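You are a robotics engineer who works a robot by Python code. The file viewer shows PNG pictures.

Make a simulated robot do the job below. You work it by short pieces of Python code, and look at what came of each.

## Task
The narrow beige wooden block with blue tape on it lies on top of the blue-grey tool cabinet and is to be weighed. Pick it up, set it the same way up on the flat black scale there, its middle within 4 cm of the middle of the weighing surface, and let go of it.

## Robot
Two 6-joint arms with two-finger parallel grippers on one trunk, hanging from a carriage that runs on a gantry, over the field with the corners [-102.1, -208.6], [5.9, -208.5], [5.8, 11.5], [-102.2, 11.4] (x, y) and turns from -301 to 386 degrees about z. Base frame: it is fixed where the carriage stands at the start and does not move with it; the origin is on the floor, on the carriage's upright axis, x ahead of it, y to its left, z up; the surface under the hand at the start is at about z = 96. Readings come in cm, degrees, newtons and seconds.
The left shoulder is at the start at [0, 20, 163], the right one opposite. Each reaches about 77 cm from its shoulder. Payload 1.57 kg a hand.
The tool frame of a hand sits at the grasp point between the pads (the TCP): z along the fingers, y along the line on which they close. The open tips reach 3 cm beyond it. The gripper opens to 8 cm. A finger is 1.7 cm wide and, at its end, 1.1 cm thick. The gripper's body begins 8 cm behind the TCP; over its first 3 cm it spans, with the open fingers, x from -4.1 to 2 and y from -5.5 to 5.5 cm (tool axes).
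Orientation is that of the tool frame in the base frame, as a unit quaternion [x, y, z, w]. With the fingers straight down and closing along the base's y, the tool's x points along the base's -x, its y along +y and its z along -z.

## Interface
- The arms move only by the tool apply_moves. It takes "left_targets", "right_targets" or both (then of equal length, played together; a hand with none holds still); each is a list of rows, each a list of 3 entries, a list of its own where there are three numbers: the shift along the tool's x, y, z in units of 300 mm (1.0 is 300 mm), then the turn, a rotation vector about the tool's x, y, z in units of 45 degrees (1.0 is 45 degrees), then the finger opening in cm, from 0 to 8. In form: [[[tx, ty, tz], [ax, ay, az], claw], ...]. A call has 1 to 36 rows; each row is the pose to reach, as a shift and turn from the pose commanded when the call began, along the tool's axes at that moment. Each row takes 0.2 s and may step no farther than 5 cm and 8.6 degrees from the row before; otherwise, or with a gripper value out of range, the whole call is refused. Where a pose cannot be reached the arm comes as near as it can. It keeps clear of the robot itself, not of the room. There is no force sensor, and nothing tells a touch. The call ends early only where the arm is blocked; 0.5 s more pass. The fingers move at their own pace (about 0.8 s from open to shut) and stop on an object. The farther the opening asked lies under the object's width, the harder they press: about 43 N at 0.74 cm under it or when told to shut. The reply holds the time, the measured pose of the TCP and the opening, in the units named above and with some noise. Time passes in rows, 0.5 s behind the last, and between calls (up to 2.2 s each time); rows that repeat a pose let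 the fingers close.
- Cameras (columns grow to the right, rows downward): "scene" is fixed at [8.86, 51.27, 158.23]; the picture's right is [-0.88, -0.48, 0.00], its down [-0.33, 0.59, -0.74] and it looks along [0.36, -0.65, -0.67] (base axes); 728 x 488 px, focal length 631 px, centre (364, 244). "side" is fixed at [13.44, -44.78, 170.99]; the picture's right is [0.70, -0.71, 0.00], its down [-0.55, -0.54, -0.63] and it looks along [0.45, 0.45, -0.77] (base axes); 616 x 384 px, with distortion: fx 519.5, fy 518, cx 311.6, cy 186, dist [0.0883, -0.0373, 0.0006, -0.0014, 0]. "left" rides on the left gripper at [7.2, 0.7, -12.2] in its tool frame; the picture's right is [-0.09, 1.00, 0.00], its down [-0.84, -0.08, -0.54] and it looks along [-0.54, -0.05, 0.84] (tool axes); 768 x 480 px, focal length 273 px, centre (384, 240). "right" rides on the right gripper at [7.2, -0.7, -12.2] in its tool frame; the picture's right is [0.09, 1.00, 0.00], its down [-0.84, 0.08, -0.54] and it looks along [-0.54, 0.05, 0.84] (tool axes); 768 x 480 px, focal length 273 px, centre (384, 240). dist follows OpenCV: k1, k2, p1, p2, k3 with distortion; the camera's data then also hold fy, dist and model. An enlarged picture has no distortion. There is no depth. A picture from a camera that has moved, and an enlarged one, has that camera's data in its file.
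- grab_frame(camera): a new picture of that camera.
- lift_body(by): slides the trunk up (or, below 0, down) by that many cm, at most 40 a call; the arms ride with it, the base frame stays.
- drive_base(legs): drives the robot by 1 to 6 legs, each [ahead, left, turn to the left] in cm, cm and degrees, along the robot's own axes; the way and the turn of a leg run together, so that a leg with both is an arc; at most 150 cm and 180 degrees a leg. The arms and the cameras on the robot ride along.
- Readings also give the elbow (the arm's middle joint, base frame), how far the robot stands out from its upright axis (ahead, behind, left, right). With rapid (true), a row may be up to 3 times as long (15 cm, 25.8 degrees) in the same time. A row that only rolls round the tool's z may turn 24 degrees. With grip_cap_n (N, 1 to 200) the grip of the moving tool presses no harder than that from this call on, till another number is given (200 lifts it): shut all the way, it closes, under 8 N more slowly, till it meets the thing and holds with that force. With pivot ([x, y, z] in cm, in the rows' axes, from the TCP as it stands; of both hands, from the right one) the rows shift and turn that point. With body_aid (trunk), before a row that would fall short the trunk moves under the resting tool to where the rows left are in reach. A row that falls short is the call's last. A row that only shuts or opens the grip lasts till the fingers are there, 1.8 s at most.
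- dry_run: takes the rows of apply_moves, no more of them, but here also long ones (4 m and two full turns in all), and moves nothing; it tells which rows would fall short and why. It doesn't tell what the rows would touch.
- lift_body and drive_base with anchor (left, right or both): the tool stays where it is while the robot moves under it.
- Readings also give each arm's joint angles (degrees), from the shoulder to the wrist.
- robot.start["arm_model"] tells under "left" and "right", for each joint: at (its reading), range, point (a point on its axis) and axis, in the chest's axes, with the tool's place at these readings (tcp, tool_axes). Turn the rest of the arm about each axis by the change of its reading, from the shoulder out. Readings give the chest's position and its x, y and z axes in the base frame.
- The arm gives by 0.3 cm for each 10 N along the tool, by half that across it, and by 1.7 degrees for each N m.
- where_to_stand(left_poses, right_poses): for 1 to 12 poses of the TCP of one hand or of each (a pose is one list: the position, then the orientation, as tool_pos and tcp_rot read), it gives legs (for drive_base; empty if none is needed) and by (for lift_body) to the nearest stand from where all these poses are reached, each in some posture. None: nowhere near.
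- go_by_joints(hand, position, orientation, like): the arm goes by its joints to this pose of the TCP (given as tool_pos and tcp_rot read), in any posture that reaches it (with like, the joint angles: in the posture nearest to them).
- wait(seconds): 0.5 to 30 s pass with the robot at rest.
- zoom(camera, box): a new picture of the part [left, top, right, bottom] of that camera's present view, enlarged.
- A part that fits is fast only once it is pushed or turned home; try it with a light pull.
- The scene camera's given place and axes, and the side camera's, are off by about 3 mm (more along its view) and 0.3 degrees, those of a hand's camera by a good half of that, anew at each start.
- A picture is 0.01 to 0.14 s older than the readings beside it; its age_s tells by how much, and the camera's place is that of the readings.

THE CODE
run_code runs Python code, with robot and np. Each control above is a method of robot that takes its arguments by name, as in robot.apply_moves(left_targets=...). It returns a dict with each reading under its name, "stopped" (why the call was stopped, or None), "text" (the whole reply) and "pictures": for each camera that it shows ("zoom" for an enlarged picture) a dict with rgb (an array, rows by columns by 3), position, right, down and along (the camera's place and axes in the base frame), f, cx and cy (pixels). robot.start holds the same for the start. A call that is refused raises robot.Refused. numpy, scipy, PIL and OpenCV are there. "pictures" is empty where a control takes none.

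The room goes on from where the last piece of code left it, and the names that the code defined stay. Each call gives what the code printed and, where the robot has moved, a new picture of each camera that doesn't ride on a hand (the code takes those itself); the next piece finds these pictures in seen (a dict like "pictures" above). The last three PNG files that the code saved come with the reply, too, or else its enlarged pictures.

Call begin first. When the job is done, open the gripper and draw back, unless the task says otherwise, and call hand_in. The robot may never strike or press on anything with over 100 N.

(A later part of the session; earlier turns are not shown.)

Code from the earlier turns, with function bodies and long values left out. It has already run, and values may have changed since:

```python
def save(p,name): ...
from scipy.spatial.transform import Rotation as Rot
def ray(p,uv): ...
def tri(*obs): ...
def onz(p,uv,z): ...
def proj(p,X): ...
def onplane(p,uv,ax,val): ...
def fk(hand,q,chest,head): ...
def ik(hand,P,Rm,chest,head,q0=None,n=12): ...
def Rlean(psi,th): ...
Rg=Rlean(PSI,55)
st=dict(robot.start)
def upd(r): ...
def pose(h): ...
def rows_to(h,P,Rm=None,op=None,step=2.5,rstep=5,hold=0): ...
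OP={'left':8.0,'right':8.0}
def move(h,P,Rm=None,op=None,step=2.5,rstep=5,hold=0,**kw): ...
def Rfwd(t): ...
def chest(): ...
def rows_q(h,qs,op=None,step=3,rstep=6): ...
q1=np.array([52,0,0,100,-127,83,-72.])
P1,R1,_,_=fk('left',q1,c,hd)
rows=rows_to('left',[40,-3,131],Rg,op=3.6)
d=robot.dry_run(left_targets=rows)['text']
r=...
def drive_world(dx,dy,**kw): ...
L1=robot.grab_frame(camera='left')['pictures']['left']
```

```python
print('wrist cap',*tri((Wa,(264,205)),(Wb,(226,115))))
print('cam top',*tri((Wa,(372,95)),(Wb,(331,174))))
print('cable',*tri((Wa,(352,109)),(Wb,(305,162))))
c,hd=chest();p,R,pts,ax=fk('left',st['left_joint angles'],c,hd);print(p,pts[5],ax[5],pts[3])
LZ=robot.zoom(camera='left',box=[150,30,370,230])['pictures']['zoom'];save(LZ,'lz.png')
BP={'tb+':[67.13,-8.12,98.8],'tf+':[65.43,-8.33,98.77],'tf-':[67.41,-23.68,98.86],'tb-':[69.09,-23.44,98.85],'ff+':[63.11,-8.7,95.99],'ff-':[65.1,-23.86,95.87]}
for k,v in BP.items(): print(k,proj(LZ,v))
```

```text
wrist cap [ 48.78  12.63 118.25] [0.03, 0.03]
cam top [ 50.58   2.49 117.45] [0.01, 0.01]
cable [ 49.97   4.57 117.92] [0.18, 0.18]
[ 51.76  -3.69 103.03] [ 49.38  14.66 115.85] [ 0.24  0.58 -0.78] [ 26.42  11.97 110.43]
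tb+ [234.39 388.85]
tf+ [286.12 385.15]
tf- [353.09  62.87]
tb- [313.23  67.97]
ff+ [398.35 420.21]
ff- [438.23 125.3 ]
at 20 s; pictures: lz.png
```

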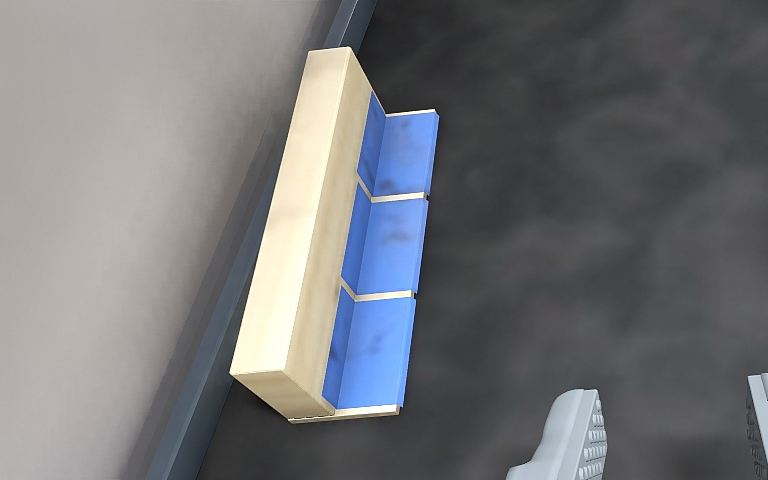

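```python
upd(robot.lift_body(by=-1));drive_world(12.5,0)
L2=robot.grab_frame(camera='left')['pictures']['left'];save(L2,'left.png')
LZ2=robot.zoom(camera='left',box=[240,20,480,240])['pictures']['zoom'];save(LZ2,'lz.png')
for k,v in BP.items(): print(k,proj(LZ2,v))
print(st['text'])
```

```text
base [3.66, -0.5, -59.5] tcp [63.94, -3.71, 102.01] right [2.78, -37.11, 85.58]
tb+ [359.64 369.2 ]
tf+ [413.1 365.4]
tf- [399.79  48.56]
tb- [359.49  53.72]
ff+ [486.57 401.2 ]
ff- [458.43 112.63]
time: 22.5
left_tool_pos: [63.94, -3.71, 102.01]
left_tcp_rot: [0.665, -0.585, 0.349, 0.307]
left_opening: 3.58
left_joint angles: [66.3, 29.2, 0.0, 81.9, -123.1, 101.2, -72.1]
left_elbow: [38.44, 12.01, 109.42]
right_tool_pos: [2.78, -37.11, 85.58]
right_tcp_rot: [0.46, 0.801, -0.191, 0.333]
right_opening: 7.99
right_joint angles: [-1.0, -21.9, 0.0, 111.5, -1.1, -44.5, 1.5]
right_elbow: [-18.19, -3.3, 105.1]
trunk travel left (down, up): [-34.2, 29.4]
robot x, y, heading: [3.66, -0.5, -59.5]
stands out: [37.2, 13.3, 62.9, 26.4]
chest position: [3.84, -0.3, 134.33]
chest axes: [[0.5066, -0.8622, 0.0001], [0.8622, 0.5066, 0.0002], [-0.0003, 0.0, 1.0]]
at 22 s; pictures: scene, side, left.png, lz.png
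```

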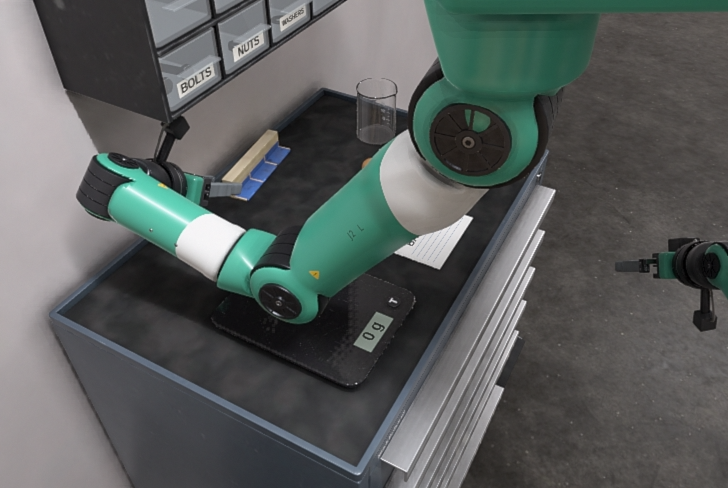

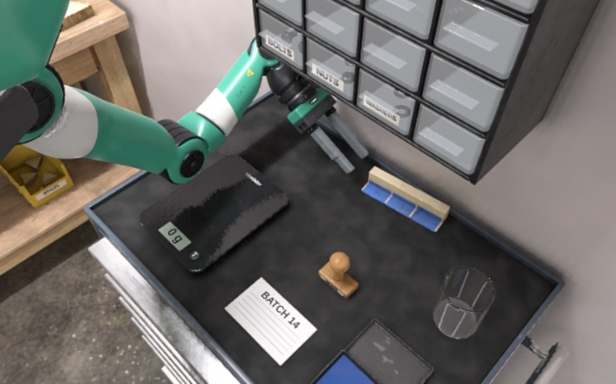

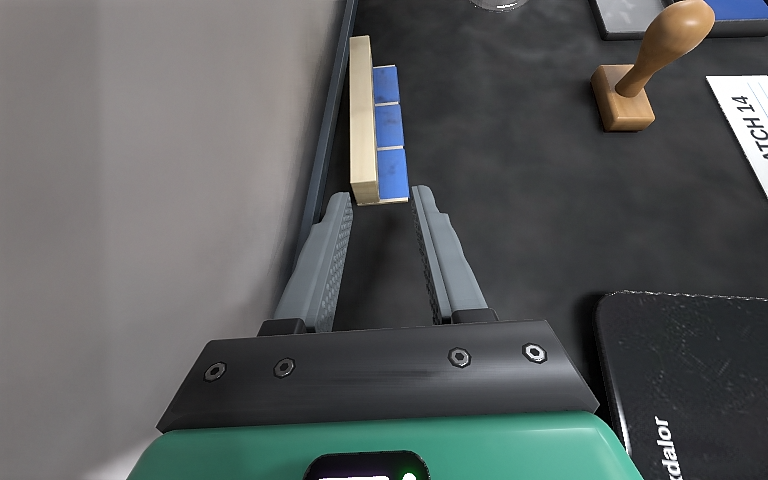

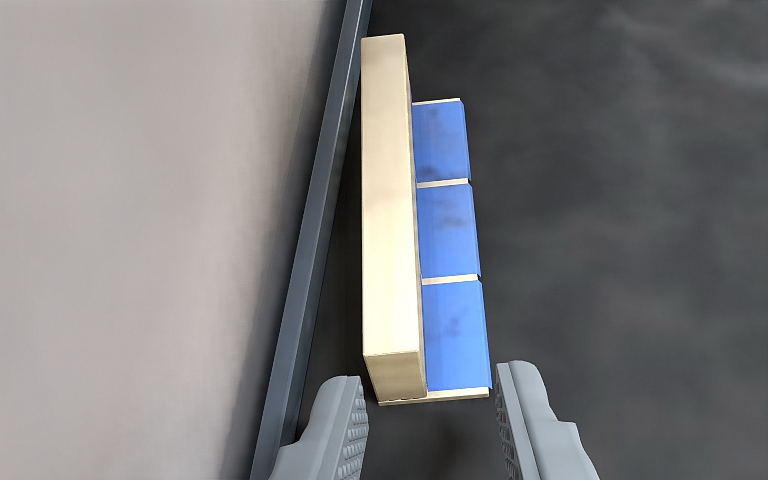

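```python
H={}
for n,a,b in [('tb+',(230,374),(363,356)),('tf+',(285,371),(419,351)),('tf-',(350,47),(404,34)),('tb-',(309,51),(361,38)),('ff+',(398,406),(489,388)),('ff-',(435,110),(460,99)),('fb+',(289,420),(379,402))]:
    X,e=tri((LZ,a),(LZ2,b));H[n]=X;print(n,X,e,BP.get(n))
# rim
for z in (96.5,97,97.3):
    print(z,[onz(LZ2,uv,z) for uv in [(308,200),(328,200),(270,400),(292,400)]])
print('rim foot',onz(LZ2,(338,200),95.9),onz(LZ2,(303,400),95.9))
Fa=robot.zoom(camera='scene',box=[190,120,310,220])['pictures']['zoom'];save(Fa,'a.png')
Fb=robot.zoom(camera='side',box=[300,110,460,240])['pictures']['zoom'];save(Fb,'b.png')
p,R=pose('left')
for s in(-1,1):
    for xx in (-.85,.85):
        t=p+R@[xx,s*1.79,3];print(s,xx,t,proj(Fa,t),proj(Fb,t),proj(LZ2,t))
```

```text
tb+ [66.95 -8.31 99.31] [0.03, 0.03] [67.13, -8.12, 98.8]
tf+ [65.21 -8.55 99.25] [0.0, 0.0] [65.43, -8.33, 98.77]
tf- [ 67.15 -23.62  99.49] [0.03, 0.03] [67.41, -23.68, 98.86]
tb- [ 68.93 -23.57  99.41] [0.03, 0.03] [69.09, -23.44, 98.85]
ff+ [63.04 -9.07 96.33] [0.02, 0.02] [63.11, -8.7, 95.99]
ff- [ 65.02 -24.01  96.45] [0.03, 0.03] [65.1, -23.86, 95.87]
fb+ [66.93 -8.33 96.38] [0.02, 0.02] None
96.5 [array([ 71.05, -17.84,  96.5 ]), array([ 70.19, -17.83,  96.5 ]), array([70.9 , -8.19, 96.5 ]), array([70.08, -8.22, 96.5 ])]
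97 [array([ 70.82, -17.29,  97.  ]), array([ 69.98, -17.29,  97.  ]), array([70.67, -7.91, 97.  ]), array([69.88, -7.93, 97.  ])]
97.3 [array([ 70.69, -16.97,  97.3 ]), array([ 69.86, -16.97,  97.3 ]), array([70.54, -7.74, 97.3 ]), array([69.76, -7.77, 97.3 ])]
rim foot [ 69.99 -18.48  95.9 ] [69.91 -8.57 95.9 ]
-1 -0.85 [65.97 -5.45 99.61] [199.57 323.48] [249.61 146.09] [382.11 434.01]
-1 0.85 [ 66.09  -6.41 101.01] [208.83 270.24] [264.21 137.85] [373.39 379.28]
1 -0.85 [62.42 -5.91 99.61] [299.51 349.22] [217.07 180.3 ] [506.64 424.12]
1 0.85 [ 62.54  -6.87 101.01] [309.16 295.51] [231.45 172.43] [504.95 368.2 ]
at 22 s; pictures: a.png, b.png
```

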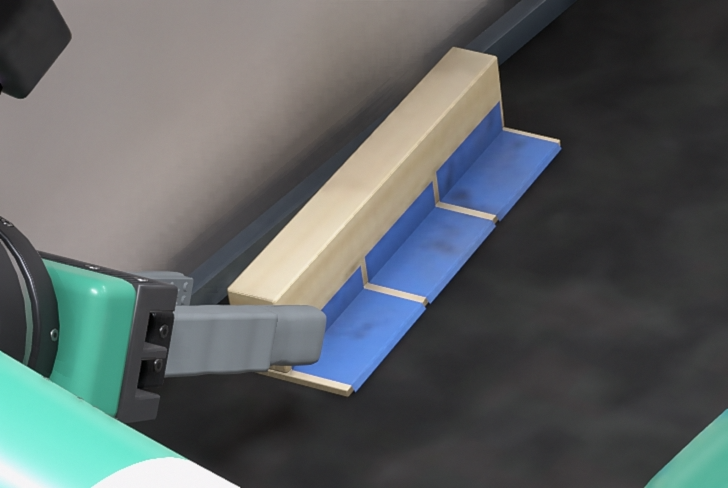

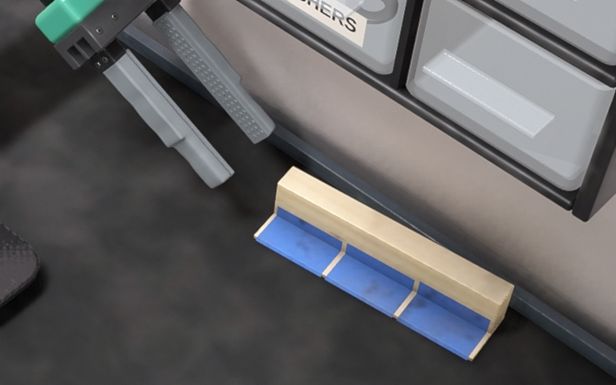

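```python
def cl(y): return 66.13+(-y-8.43)*0.129
move('left',[cl(-3.7),-3.7,102.4],Rg,op=3.4,step=1.5)
move('left',[cl(-13.3),-13.3,102.4],Rg,step=1.5,hold=1)
def look():
    global LZ3,Fa,Fb
    LZ3=robot.zoom(camera='left',box=[260,70,500,300])['pictures']['zoom'];save(LZ3,'lz.png')
    Fa=robot.zoom(camera='scene',box=[150,90,330,230])['pictures']['zoom'];save(Fa,'a.png')
    Fb=robot.zoom(camera='side',box=[320,120,470,245])['pictures']['zoom'];save(Fb,'b.png')
look()
for k,v in H.items(): print(k,proj(LZ3,v))
print(st['chest position'],st['left_elbow'])
```

```text
left at [ 65.59  -3.73 102.3 ] err [ 0.07 -0.03 -0.1 ] rot err 0.25 open 3.42 q [66.0, 32.5, 0.0, 77.1, -123.8, 100.4, -73.0]
left at [ 66.76 -13.16 102.49] err [0.   0.14 0.09] rot err 0.23 open 3.42 q [53.3, 35.3, 0.0, 72.4, -127.4, 89.4, -68.0]
tb+ [386.03 545.47]
tf+ [451.45 541.15]
tf- [413.93 103.15]
tb- [365.52 105.95]
ff+ [519.67 535.69]
ff- [469.31 153.5 ]
fb+ [394.69 550.76]
[3.86, -0.31, 134.33] [41.31, 7.67, 111.31]
at 26 s; pictures: scene, side, lz.png, a.png, b.png
```

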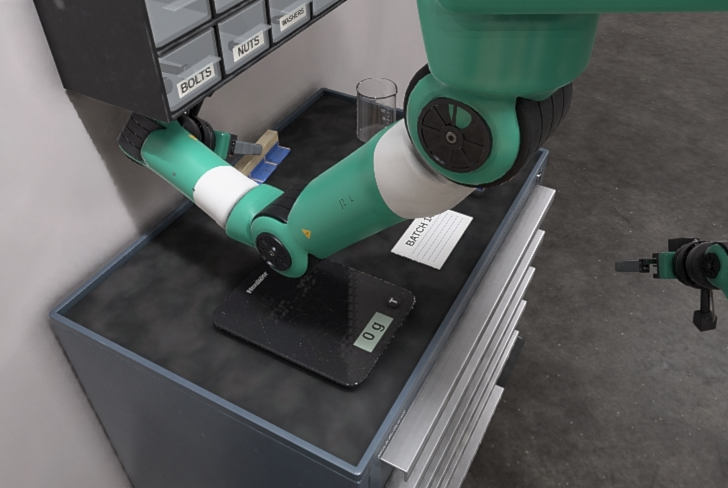

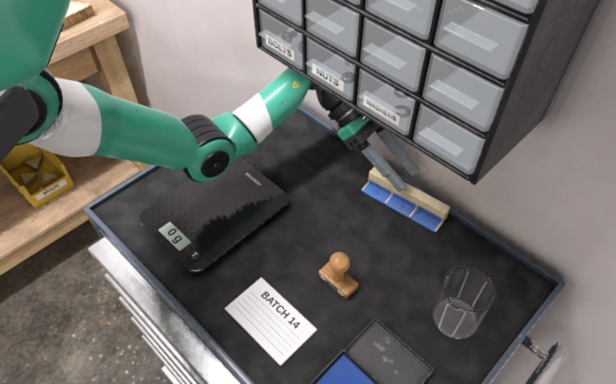

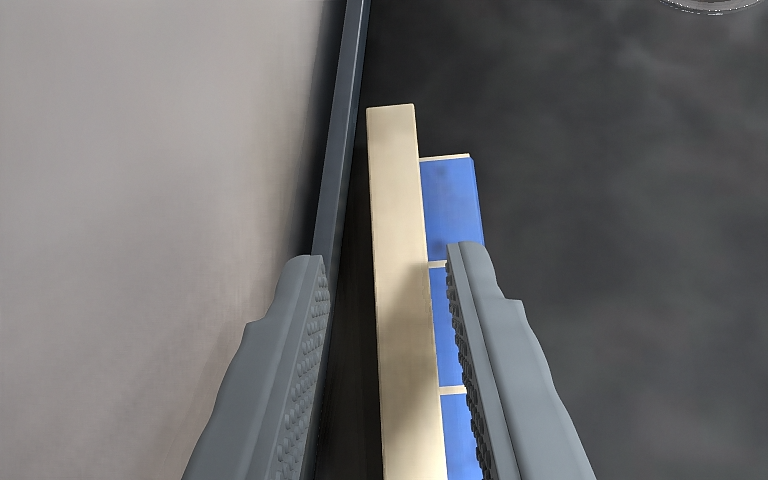

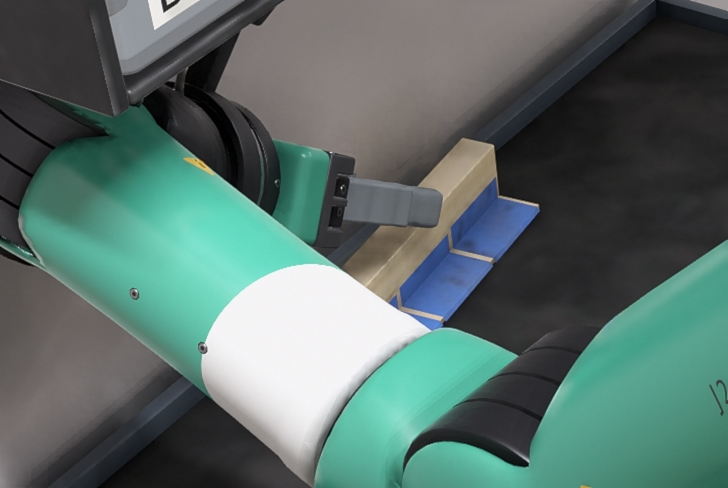

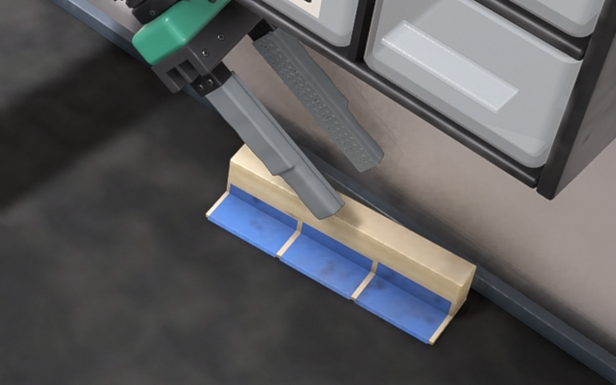

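```python
p,R=pose('left')
for uv in [(367,108),(414,104),(372,250),(427,250),(383,478),(447,478)]:
    X=onz(LZ3,uv,99.3);print(uv,X,R.T@(X-p))
for uv in [(323,255),(447,244)]:
    o,d=ray(LZ3,uv);o=R.T@(o-p);d=R.T@d;print('tip',o+d*(.75-o[0])/d[0])
```

```text
(367, 108) [ 68.9  -23.58  99.3 ] [ 3.49 -0.76 10.52]
(414, 104) [ 67.17 -23.77  99.3 ] [ 3.48  0.98 10.49]
(372, 250) [ 68.16 -17.49  99.3 ] [-0.04 -0.82  5.5 ]
(427, 250) [ 66.35 -17.54  99.3 ] [-0.14  0.98  5.35]
(383, 478) [ 67.18 -10.09  99.3 ] [-4.33 -0.8  -0.61]
(447, 478) [ 65.4  -10.21  99.3 ] [-4.39  0.98 -0.71]
tip [ 0.75 -2.12  3.51]
tip [0.75 1.52 3.53]
at 26 s; pictures: none, as the robot has not moved
```

```python
move('left',[cl(-13.3)-0.3,-13.3,102.0],Rg,step=1)
move('left',[cl(-13.3)-0.3,-13.3,99.65],Rg,step=0.6,hold=1)
look()
p,R=pose('left')
for k,v in H.items(): print(k,proj(LZ3,v))
```

```text
left at [ 66.57 -13.28 102.08] err [0.11 0.02 0.08] rot err 0.23 open 3.42 q [53.1, 34.5, 0.0, 72.7, -127.4, 88.9, -68.3]
left at [ 66.36 -13.33  99.67] err [-0.1  -0.03  0.02] rot err 0.41 open 3.42 q [53.2, 33.6, 0.0, 68.2, -126.9, 86.0, -72.2]
tb+ [353.85 540.11]
tf+ [432.85 534.77]
tf- [394.72  36.68]
tb- [339.65  40.37]
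ff+ [514.97 529.74]
ff- [458.72 102.49]
fb+ [368.77 547.61]
at 29 s; pictures: scene, side, lz.png, a.png, b.png
```

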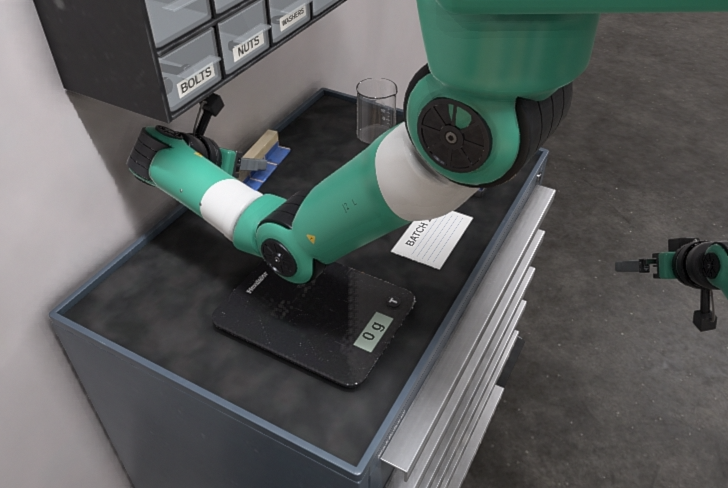

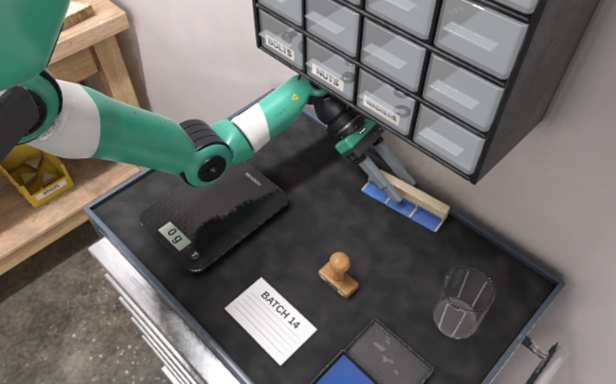

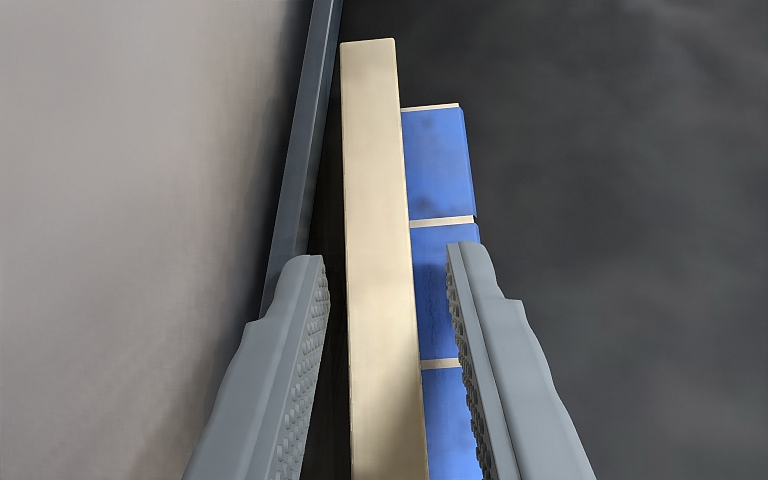

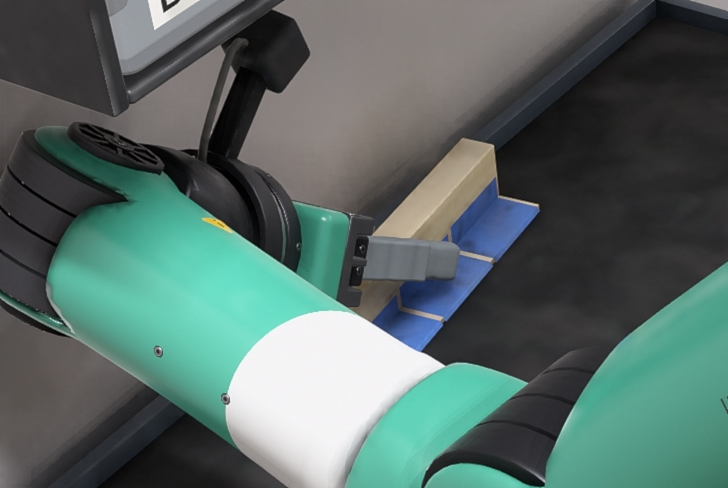

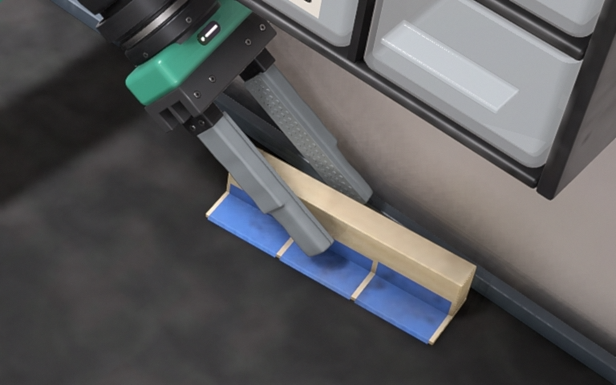

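```python
print('front tip low outer',*tri((Fa,(454,279)),(Fb,(311,255))))
move('left',[cl(-13.3)-0.22,-13.3,99.5],Rg,step=0.6)
OP['left']=0
r=upd(robot.apply_moves(left_targets=[[[0,0,0],[0,0,0],0]]*3,grip_cap_n=25));print(r['text'])
look()
Pgrasp,Rgrasp=pose('left')
```

```text
front tip low outer [ 64.36 -15.56  96.93] [0.1, 0.1]
left at [ 66.51 -13.28  99.5 ] err [-0.03  0.02  0.  ] rot err 0.51 open 3.42 q [53.2, 34.3, 0.0, 66.8, -126.9, 85.7, -73.4]
time: 30.5
left_tool_pos: [66.52, -13.28, 99.49]
left_tcp_rot: [0.663, -0.589, 0.346, 0.305]
left_opening: 1.73
left_joint angles: [53.2, 34.3, 0.0, 66.8, -127.0, 85.7, -73.4]
left_elbow: [40.87, 7.65, 111.39]
right_tool_pos: [2.78, -37.11, 85.58]
right_tcp_rot: [0.46, 0.801, -0.191, 0.333]
right_opening: 7.99
right_joint angles: [-1.0, -21.9, 0.0, 111.5, -1.1, -44.5, 1.5]
right_elbow: [-17.68, -3.63, 105.0]
left joints allow a turn about the tool's z of: [100.0, -240.0]
trunk travel left (down, up): [-34.2, 29.4]
robot x, y, heading: [3.7, -0.5, -59.5]
stands out: [46.4, 13.3, 60.4, 26.4]
chest position: [3.86, -0.31, 134.33]
chest axes: [[0.5066, -0.8622, 0.0], [0.8622, 0.5066, 0.0], [0.0, 0.0, 1.0]]
at 31 s; pictures: scene, side, lz.png, a.png, b.png
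```

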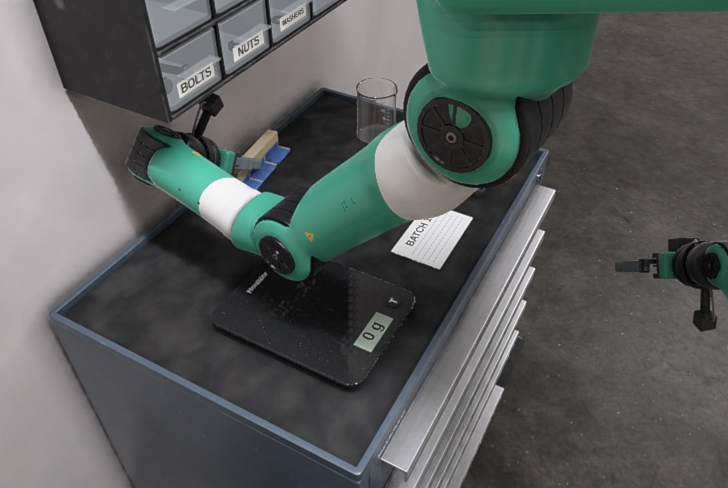

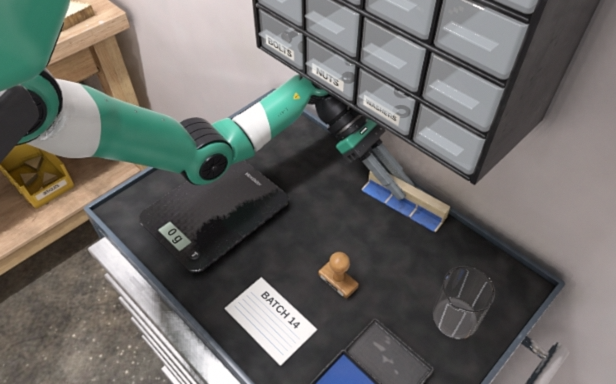

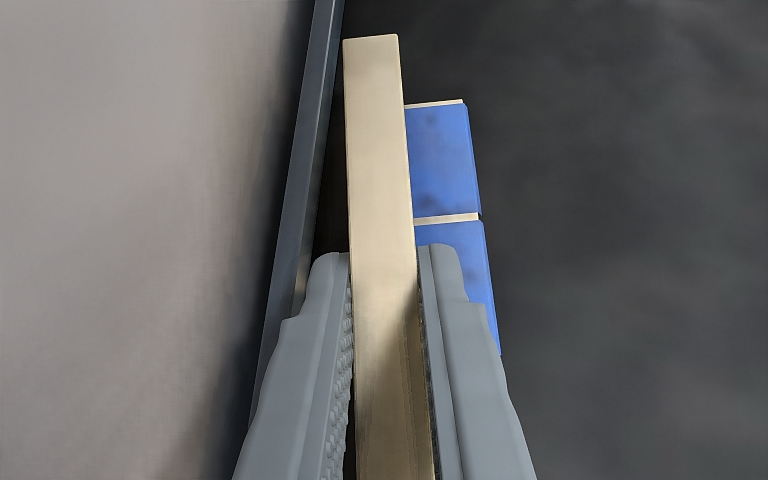

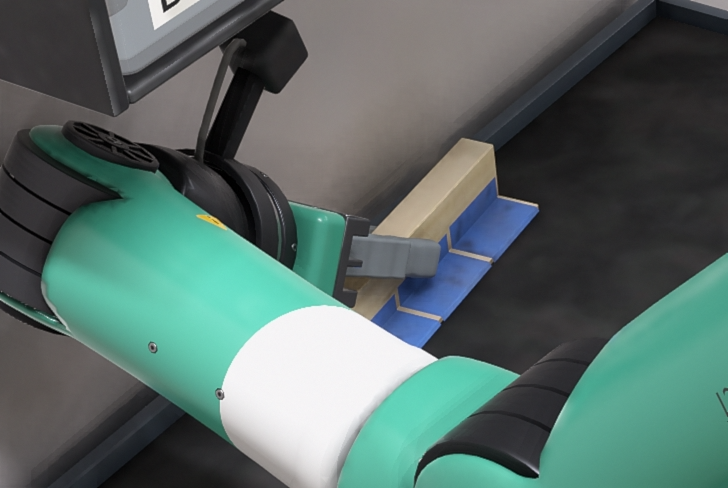

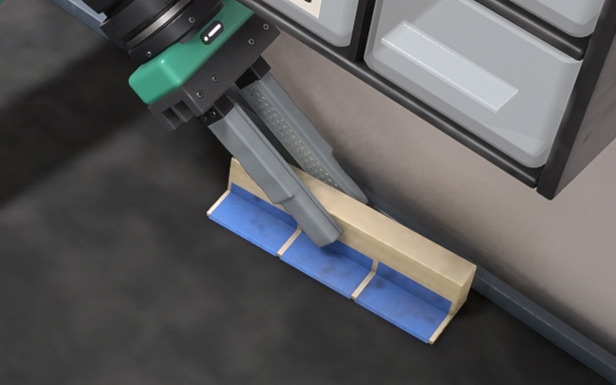

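```python
G0=LZ3
move('left',Pgrasp+[-0.6,0,2.8],Rgrasp,step=0.7,hold=1)
look()
```

```text
left at [ 65.95 -13.3  102.13] err [ 0.03 -0.02 -0.16] rot err 0.12 open 1.73 q [53.1, 33.6, 0.0, 74.5, -127.3, 89.9, -67.8]
at 32 s; pictures: scene, side, lz.png, a.png, b.png
```

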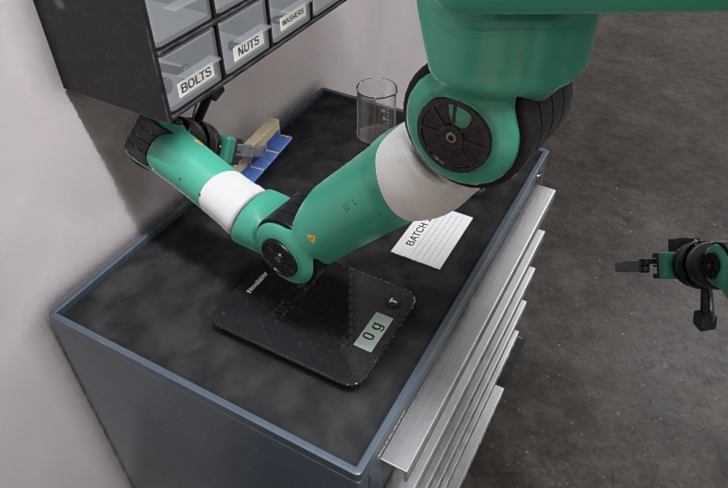

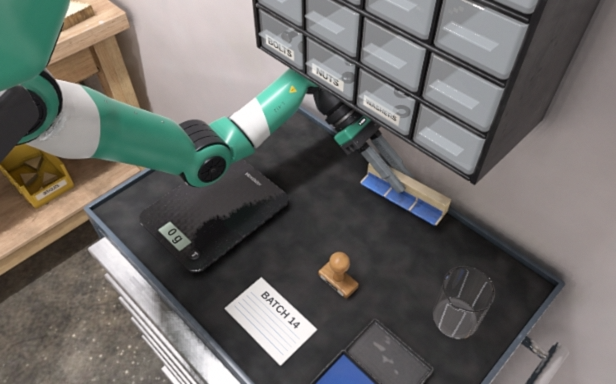

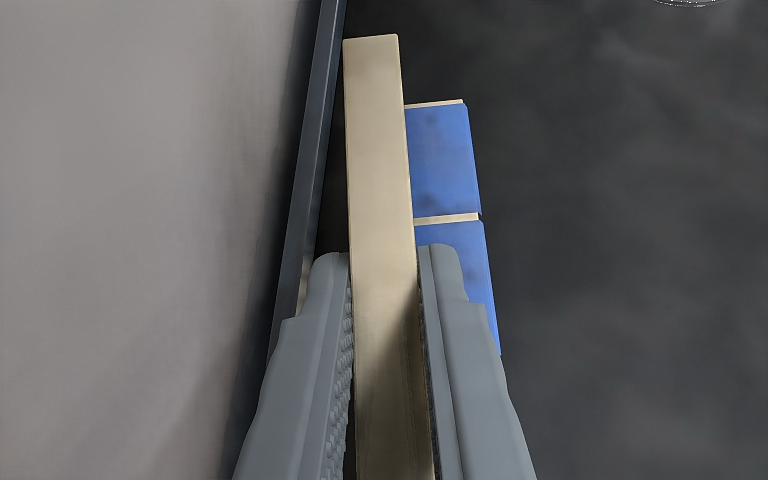

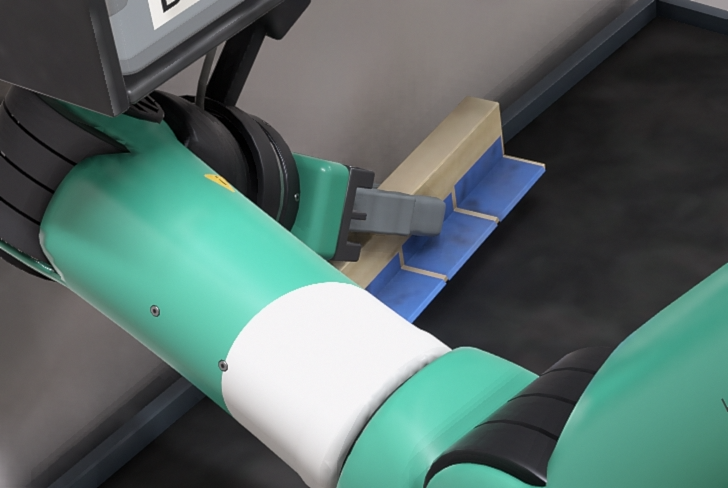

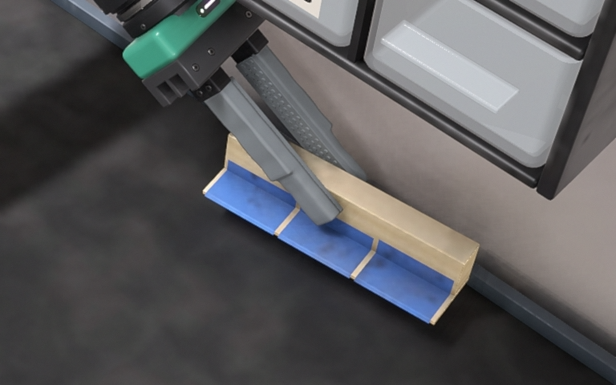

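```python
move('left',[64.8,-5,102.4],Rgrasp,step=1.2)
move('left',[64.5,-3,103.6],Rgrasp,step=1.0)
drive_world(-22.5,10)
def look2():
    global LZ3,Fa,Fb
    LZ3=robot.zoom(camera='left',box=[260,70,500,300])['pictures']['zoom'];save(LZ3,'lz.png')
    Fa=robot.zoom(camera='scene',box=[190,200,440,400])['pictures']['zoom'];save(Fa,'a.png')
    Fb=robot.zoom(camera='side',box=[125,130,305,285])['pictures']['zoom'];save(Fb,'b.png')
look2();print(st['text'])
```

```text
left at [ 64.75  -4.99 102.6 ] err [-0.05  0.01  0.2 ] rot err 0.11 open 1.73 q [64.4, 31.0, 0.0, 80.4, -123.7, 100.4, -71.3]
left at [ 64.42  -3.13 103.41] err [-0.08 -0.13 -0.19] rot err 0.16 open 1.73 q [67.0, 31.2, 0.0, 82.0, -122.7, 103.5, -71.0]
base [-18.91, 9.67, -59.4] tcp [41.6, 7.17, 103.42] right [-20.18, -27.01, 85.65]
time: 37.0
left_tool_pos: [41.6, 7.17, 103.42]
left_tcp_rot: [0.665, -0.587, 0.347, 0.304]
left_opening: 1.73
left_joint angles: [67.1, 31.0, 0.0, 82.5, -122.8, 103.3, -70.7]
left_elbow: [16.22, 22.35, 109.93]
right_tool_pos: [-20.18, -27.01, 85.65]
right_tcp_rot: [0.46, 0.801, -0.191, 0.333]
right_opening: 7.99
right_joint angles: [-1.0, -21.9, 0.0, 111.5, -1.1, -44.5, 1.5]
right_elbow: [-40.51, 6.73, 104.73]
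trunk travel left (down, up): [-34.2, 29.4]
robot x, y, heading: [-18.91, 9.67, -59.4]
stands out: [36.5, 13.3, 63.7, 26.4]
chest position: [-19.02, 9.85, 134.3]
chest axes: [[0.5065, -0.8622, -0.0002], [0.8622, 0.5065, -0.0001], [0.0002, -0.0001, 1.0]]
at 37 s; pictures: scene, side, lz.png, a.png, b.png
```

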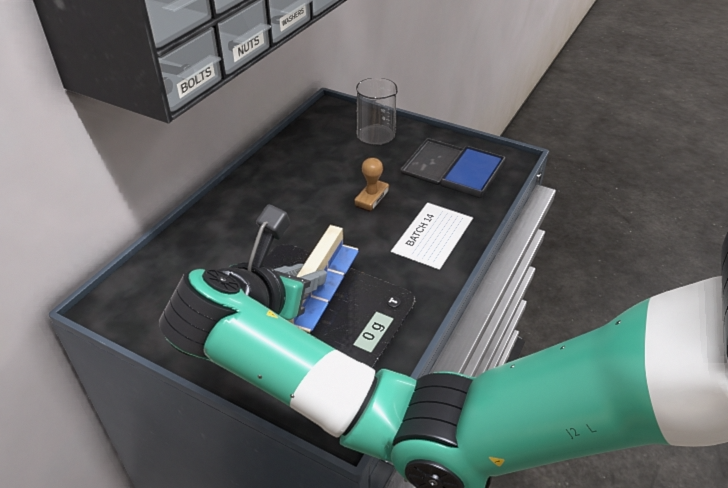

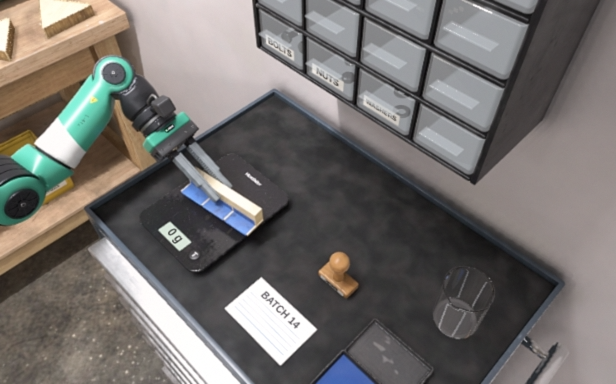

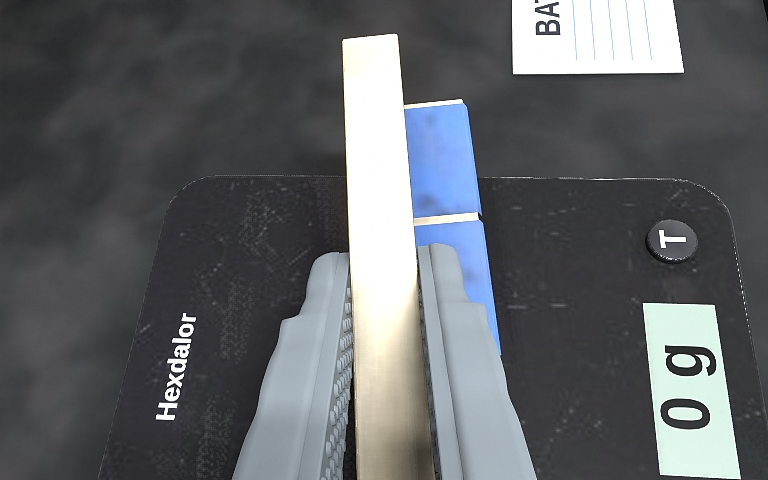

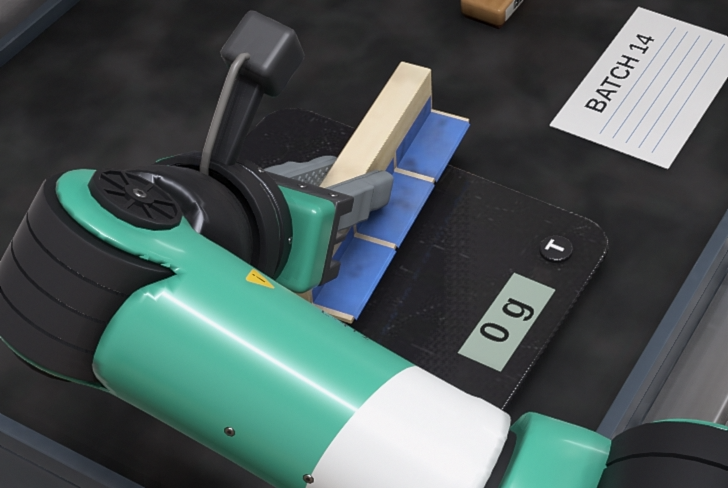

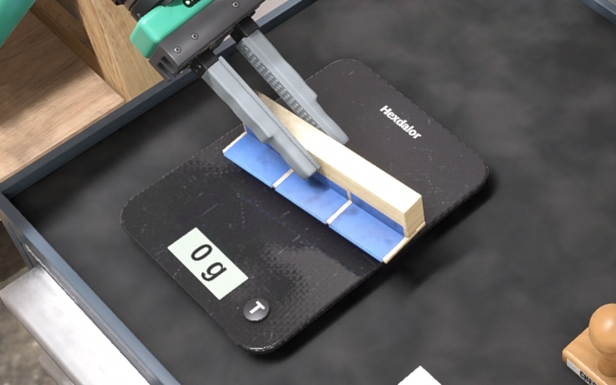

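```python
move('left',[42.0,9.15,103.2],Rgrasp,step=0.8)
move('left',[42.0,9.15,101.6],Rgrasp,step=0.4,hold=1)
look2()
```

```text
left at [ 42.05   9.12 103.24] err [ 0.05 -0.03  0.04] rot err 0.26 open 1.73 q [69.6, 32.8, 0.0, 78.7, -122.3, 104.7, -73.9]
left at [ 42.06   9.07 101.51] err [ 0.06 -0.08 -0.09] rot err 0.54 open 1.73 q [69.6, 31.7, 0.0, 76.6, -123.1, 102.6, -76.4]
at 40 s; pictures: scene, side, lz.png, a.png, b.png
```

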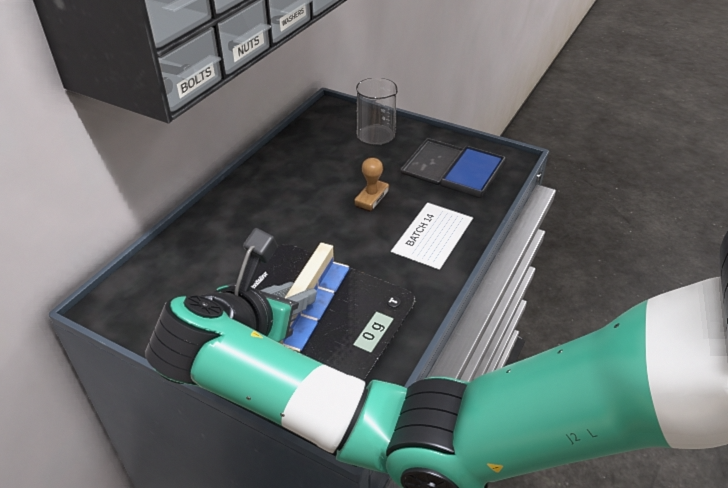

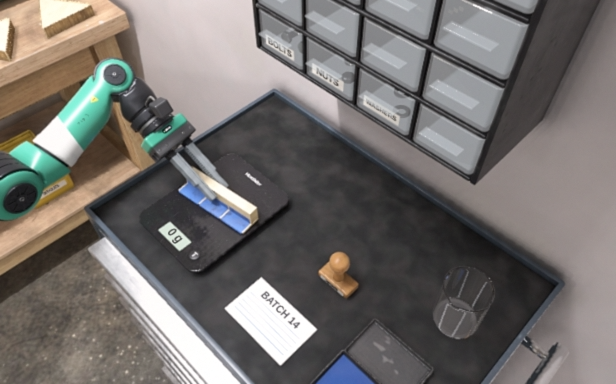

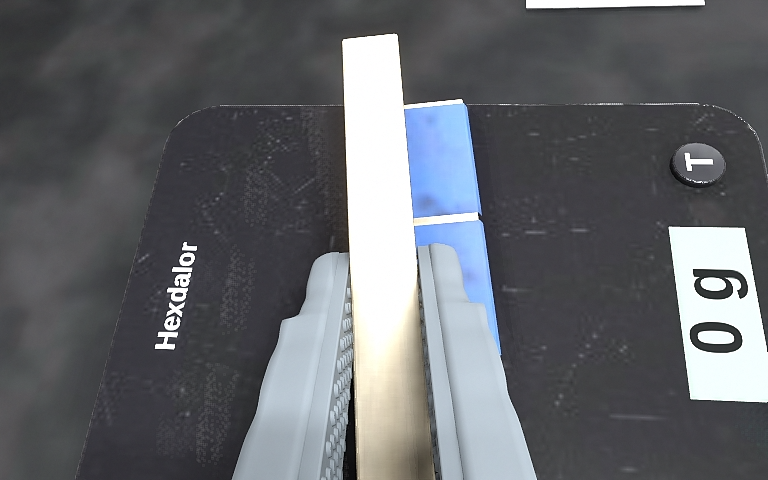

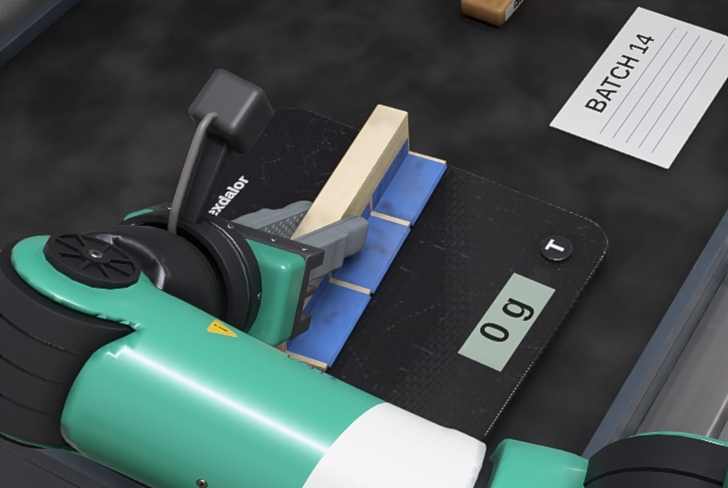

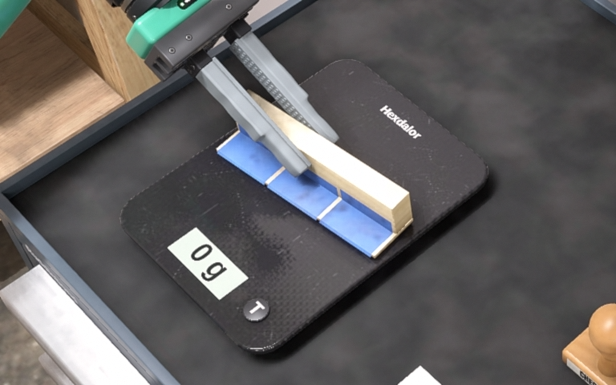

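```python
print(*tri((Fa,(446,162)),(Fb,(373,255))),*tri((Fa,(326,365)),(Fb,(217,150))))
move('left',[42.0,9.3,101.28],Rgrasp,step=0.15,hold=2)
look2()
```

```text
[40.47 -1.52 97.98] [0.08, 0.08] [38.53 13.62 97.93] [0.06, 0.06]
left at [ 41.97   9.33 101.29] err [-0.03  0.03  0.01] rot err 0.16 open 1.73 q [69.9, 32.0, 0.0, 75.5, -123.1, 102.8, -77.6]
at 41 s; pictures: scene, side, lz.png, a.png, b.png
```

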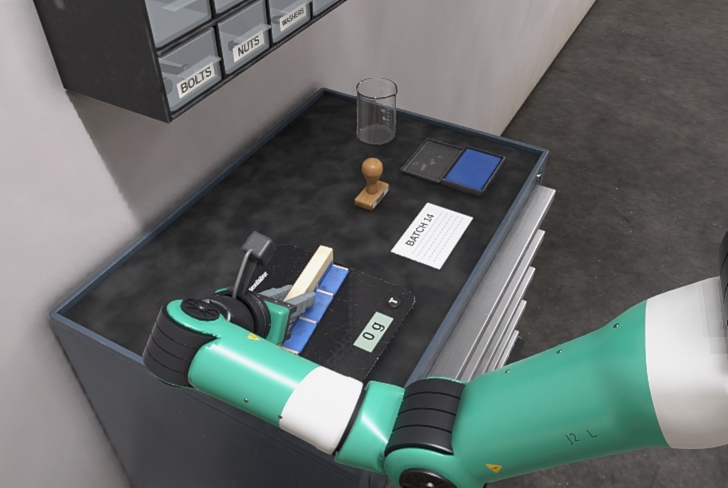

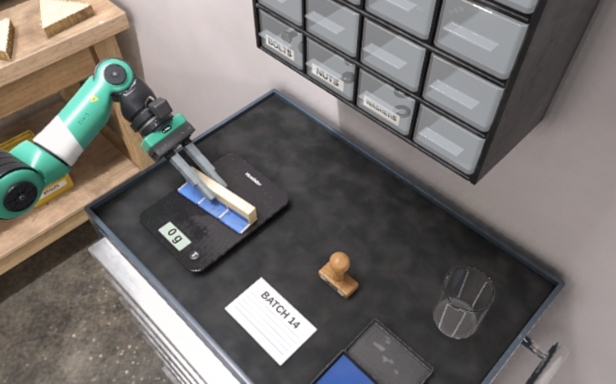

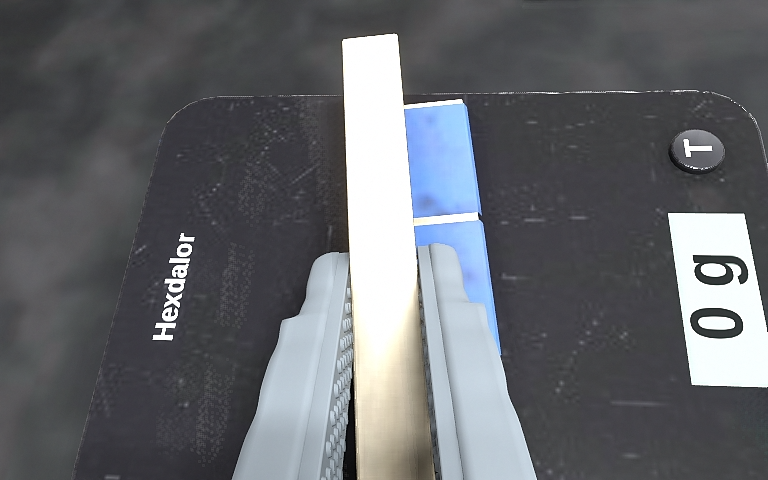

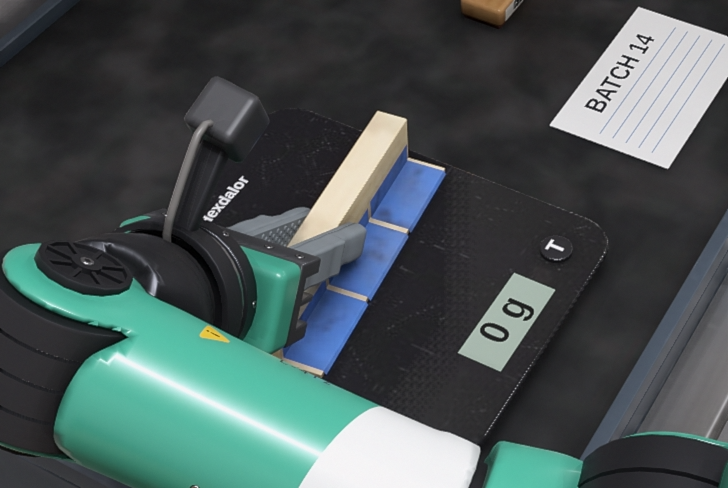

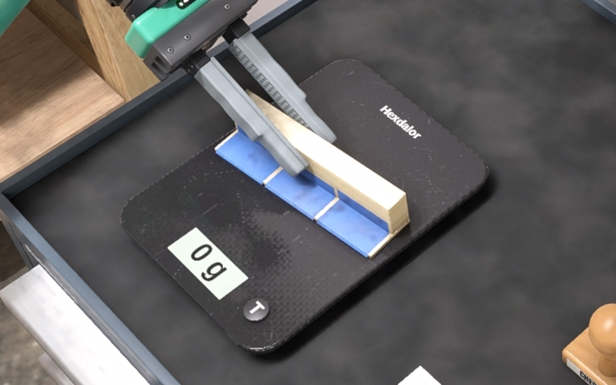

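```python
p,R=pose('left')
move('left',p+[0,0,-0.15],R,step=0.1,hold=3)
look2()
```

```text
left at [ 41.97   9.2  101.26] err [ 0.   -0.13  0.12] rot err 0.2 open 1.73 q [70.0, 32.0, 0.0, 75.4, -123.1, 102.7, -77.8]
at 42 s; pictures: scene, side, lz.png, a.png, b.png
```

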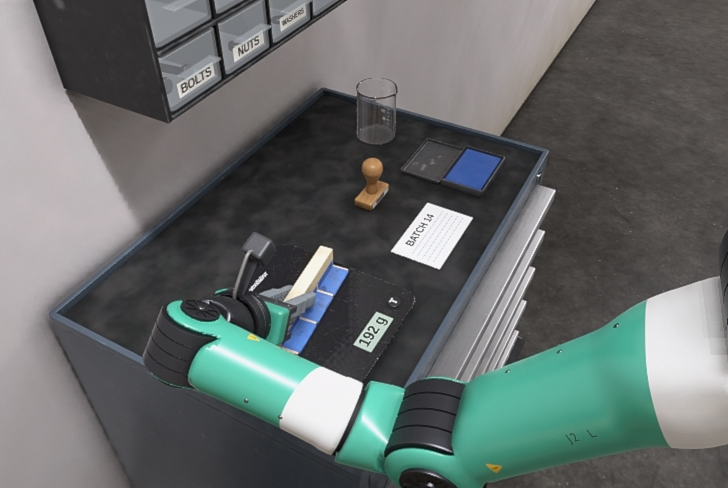

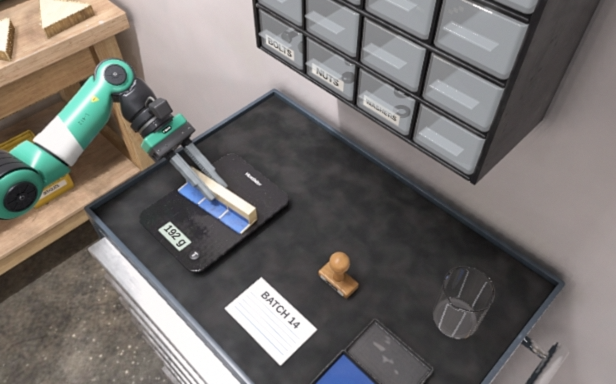

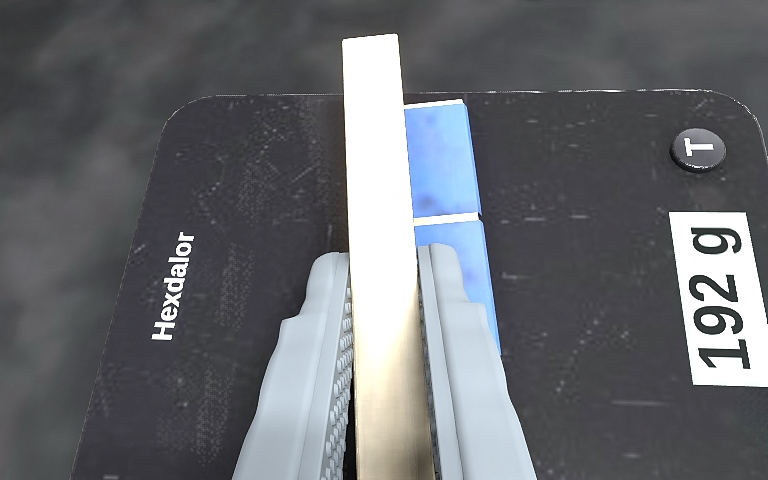

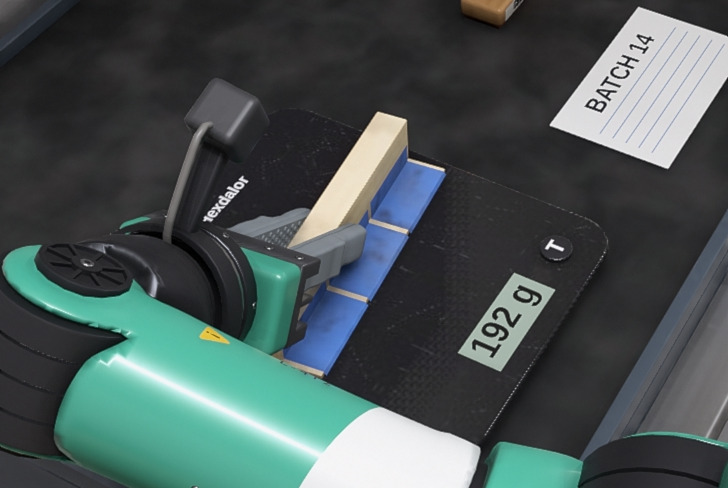

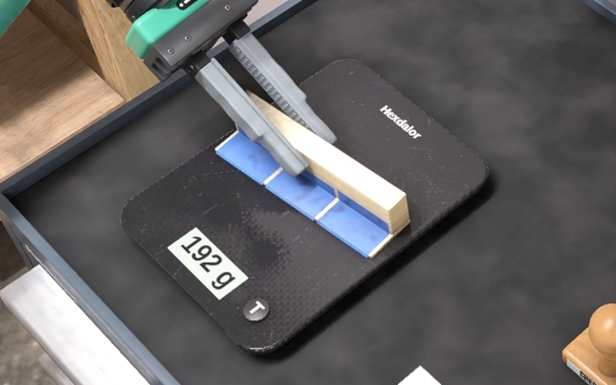

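```python
OP['left']=4.5
r=upd(robot.apply_moves(left_targets=[[[0,0,0],[0,0,0],4.5]]*4));print(st['left_opening'])
p,R=pose('left')
if st['left_opening']>4:
    move('left',p+[0,0,4],R,step=0.8)
    upd(robot.lift_body(by=12));print(st['left_tool_pos'])
look2()
```

```text
4.54
left at [ 41.79   9.29 105.21] err [-0.13  0.07  0.05] rot err 0.2 open 4.54 q [70.0, 33.6, 0.0, 82.0, -121.2, 107.1, -70.5]
[41.94, 9.4, 117.18]
at 47 s; pictures: scene, side, lz.png, a.png, b.png
```

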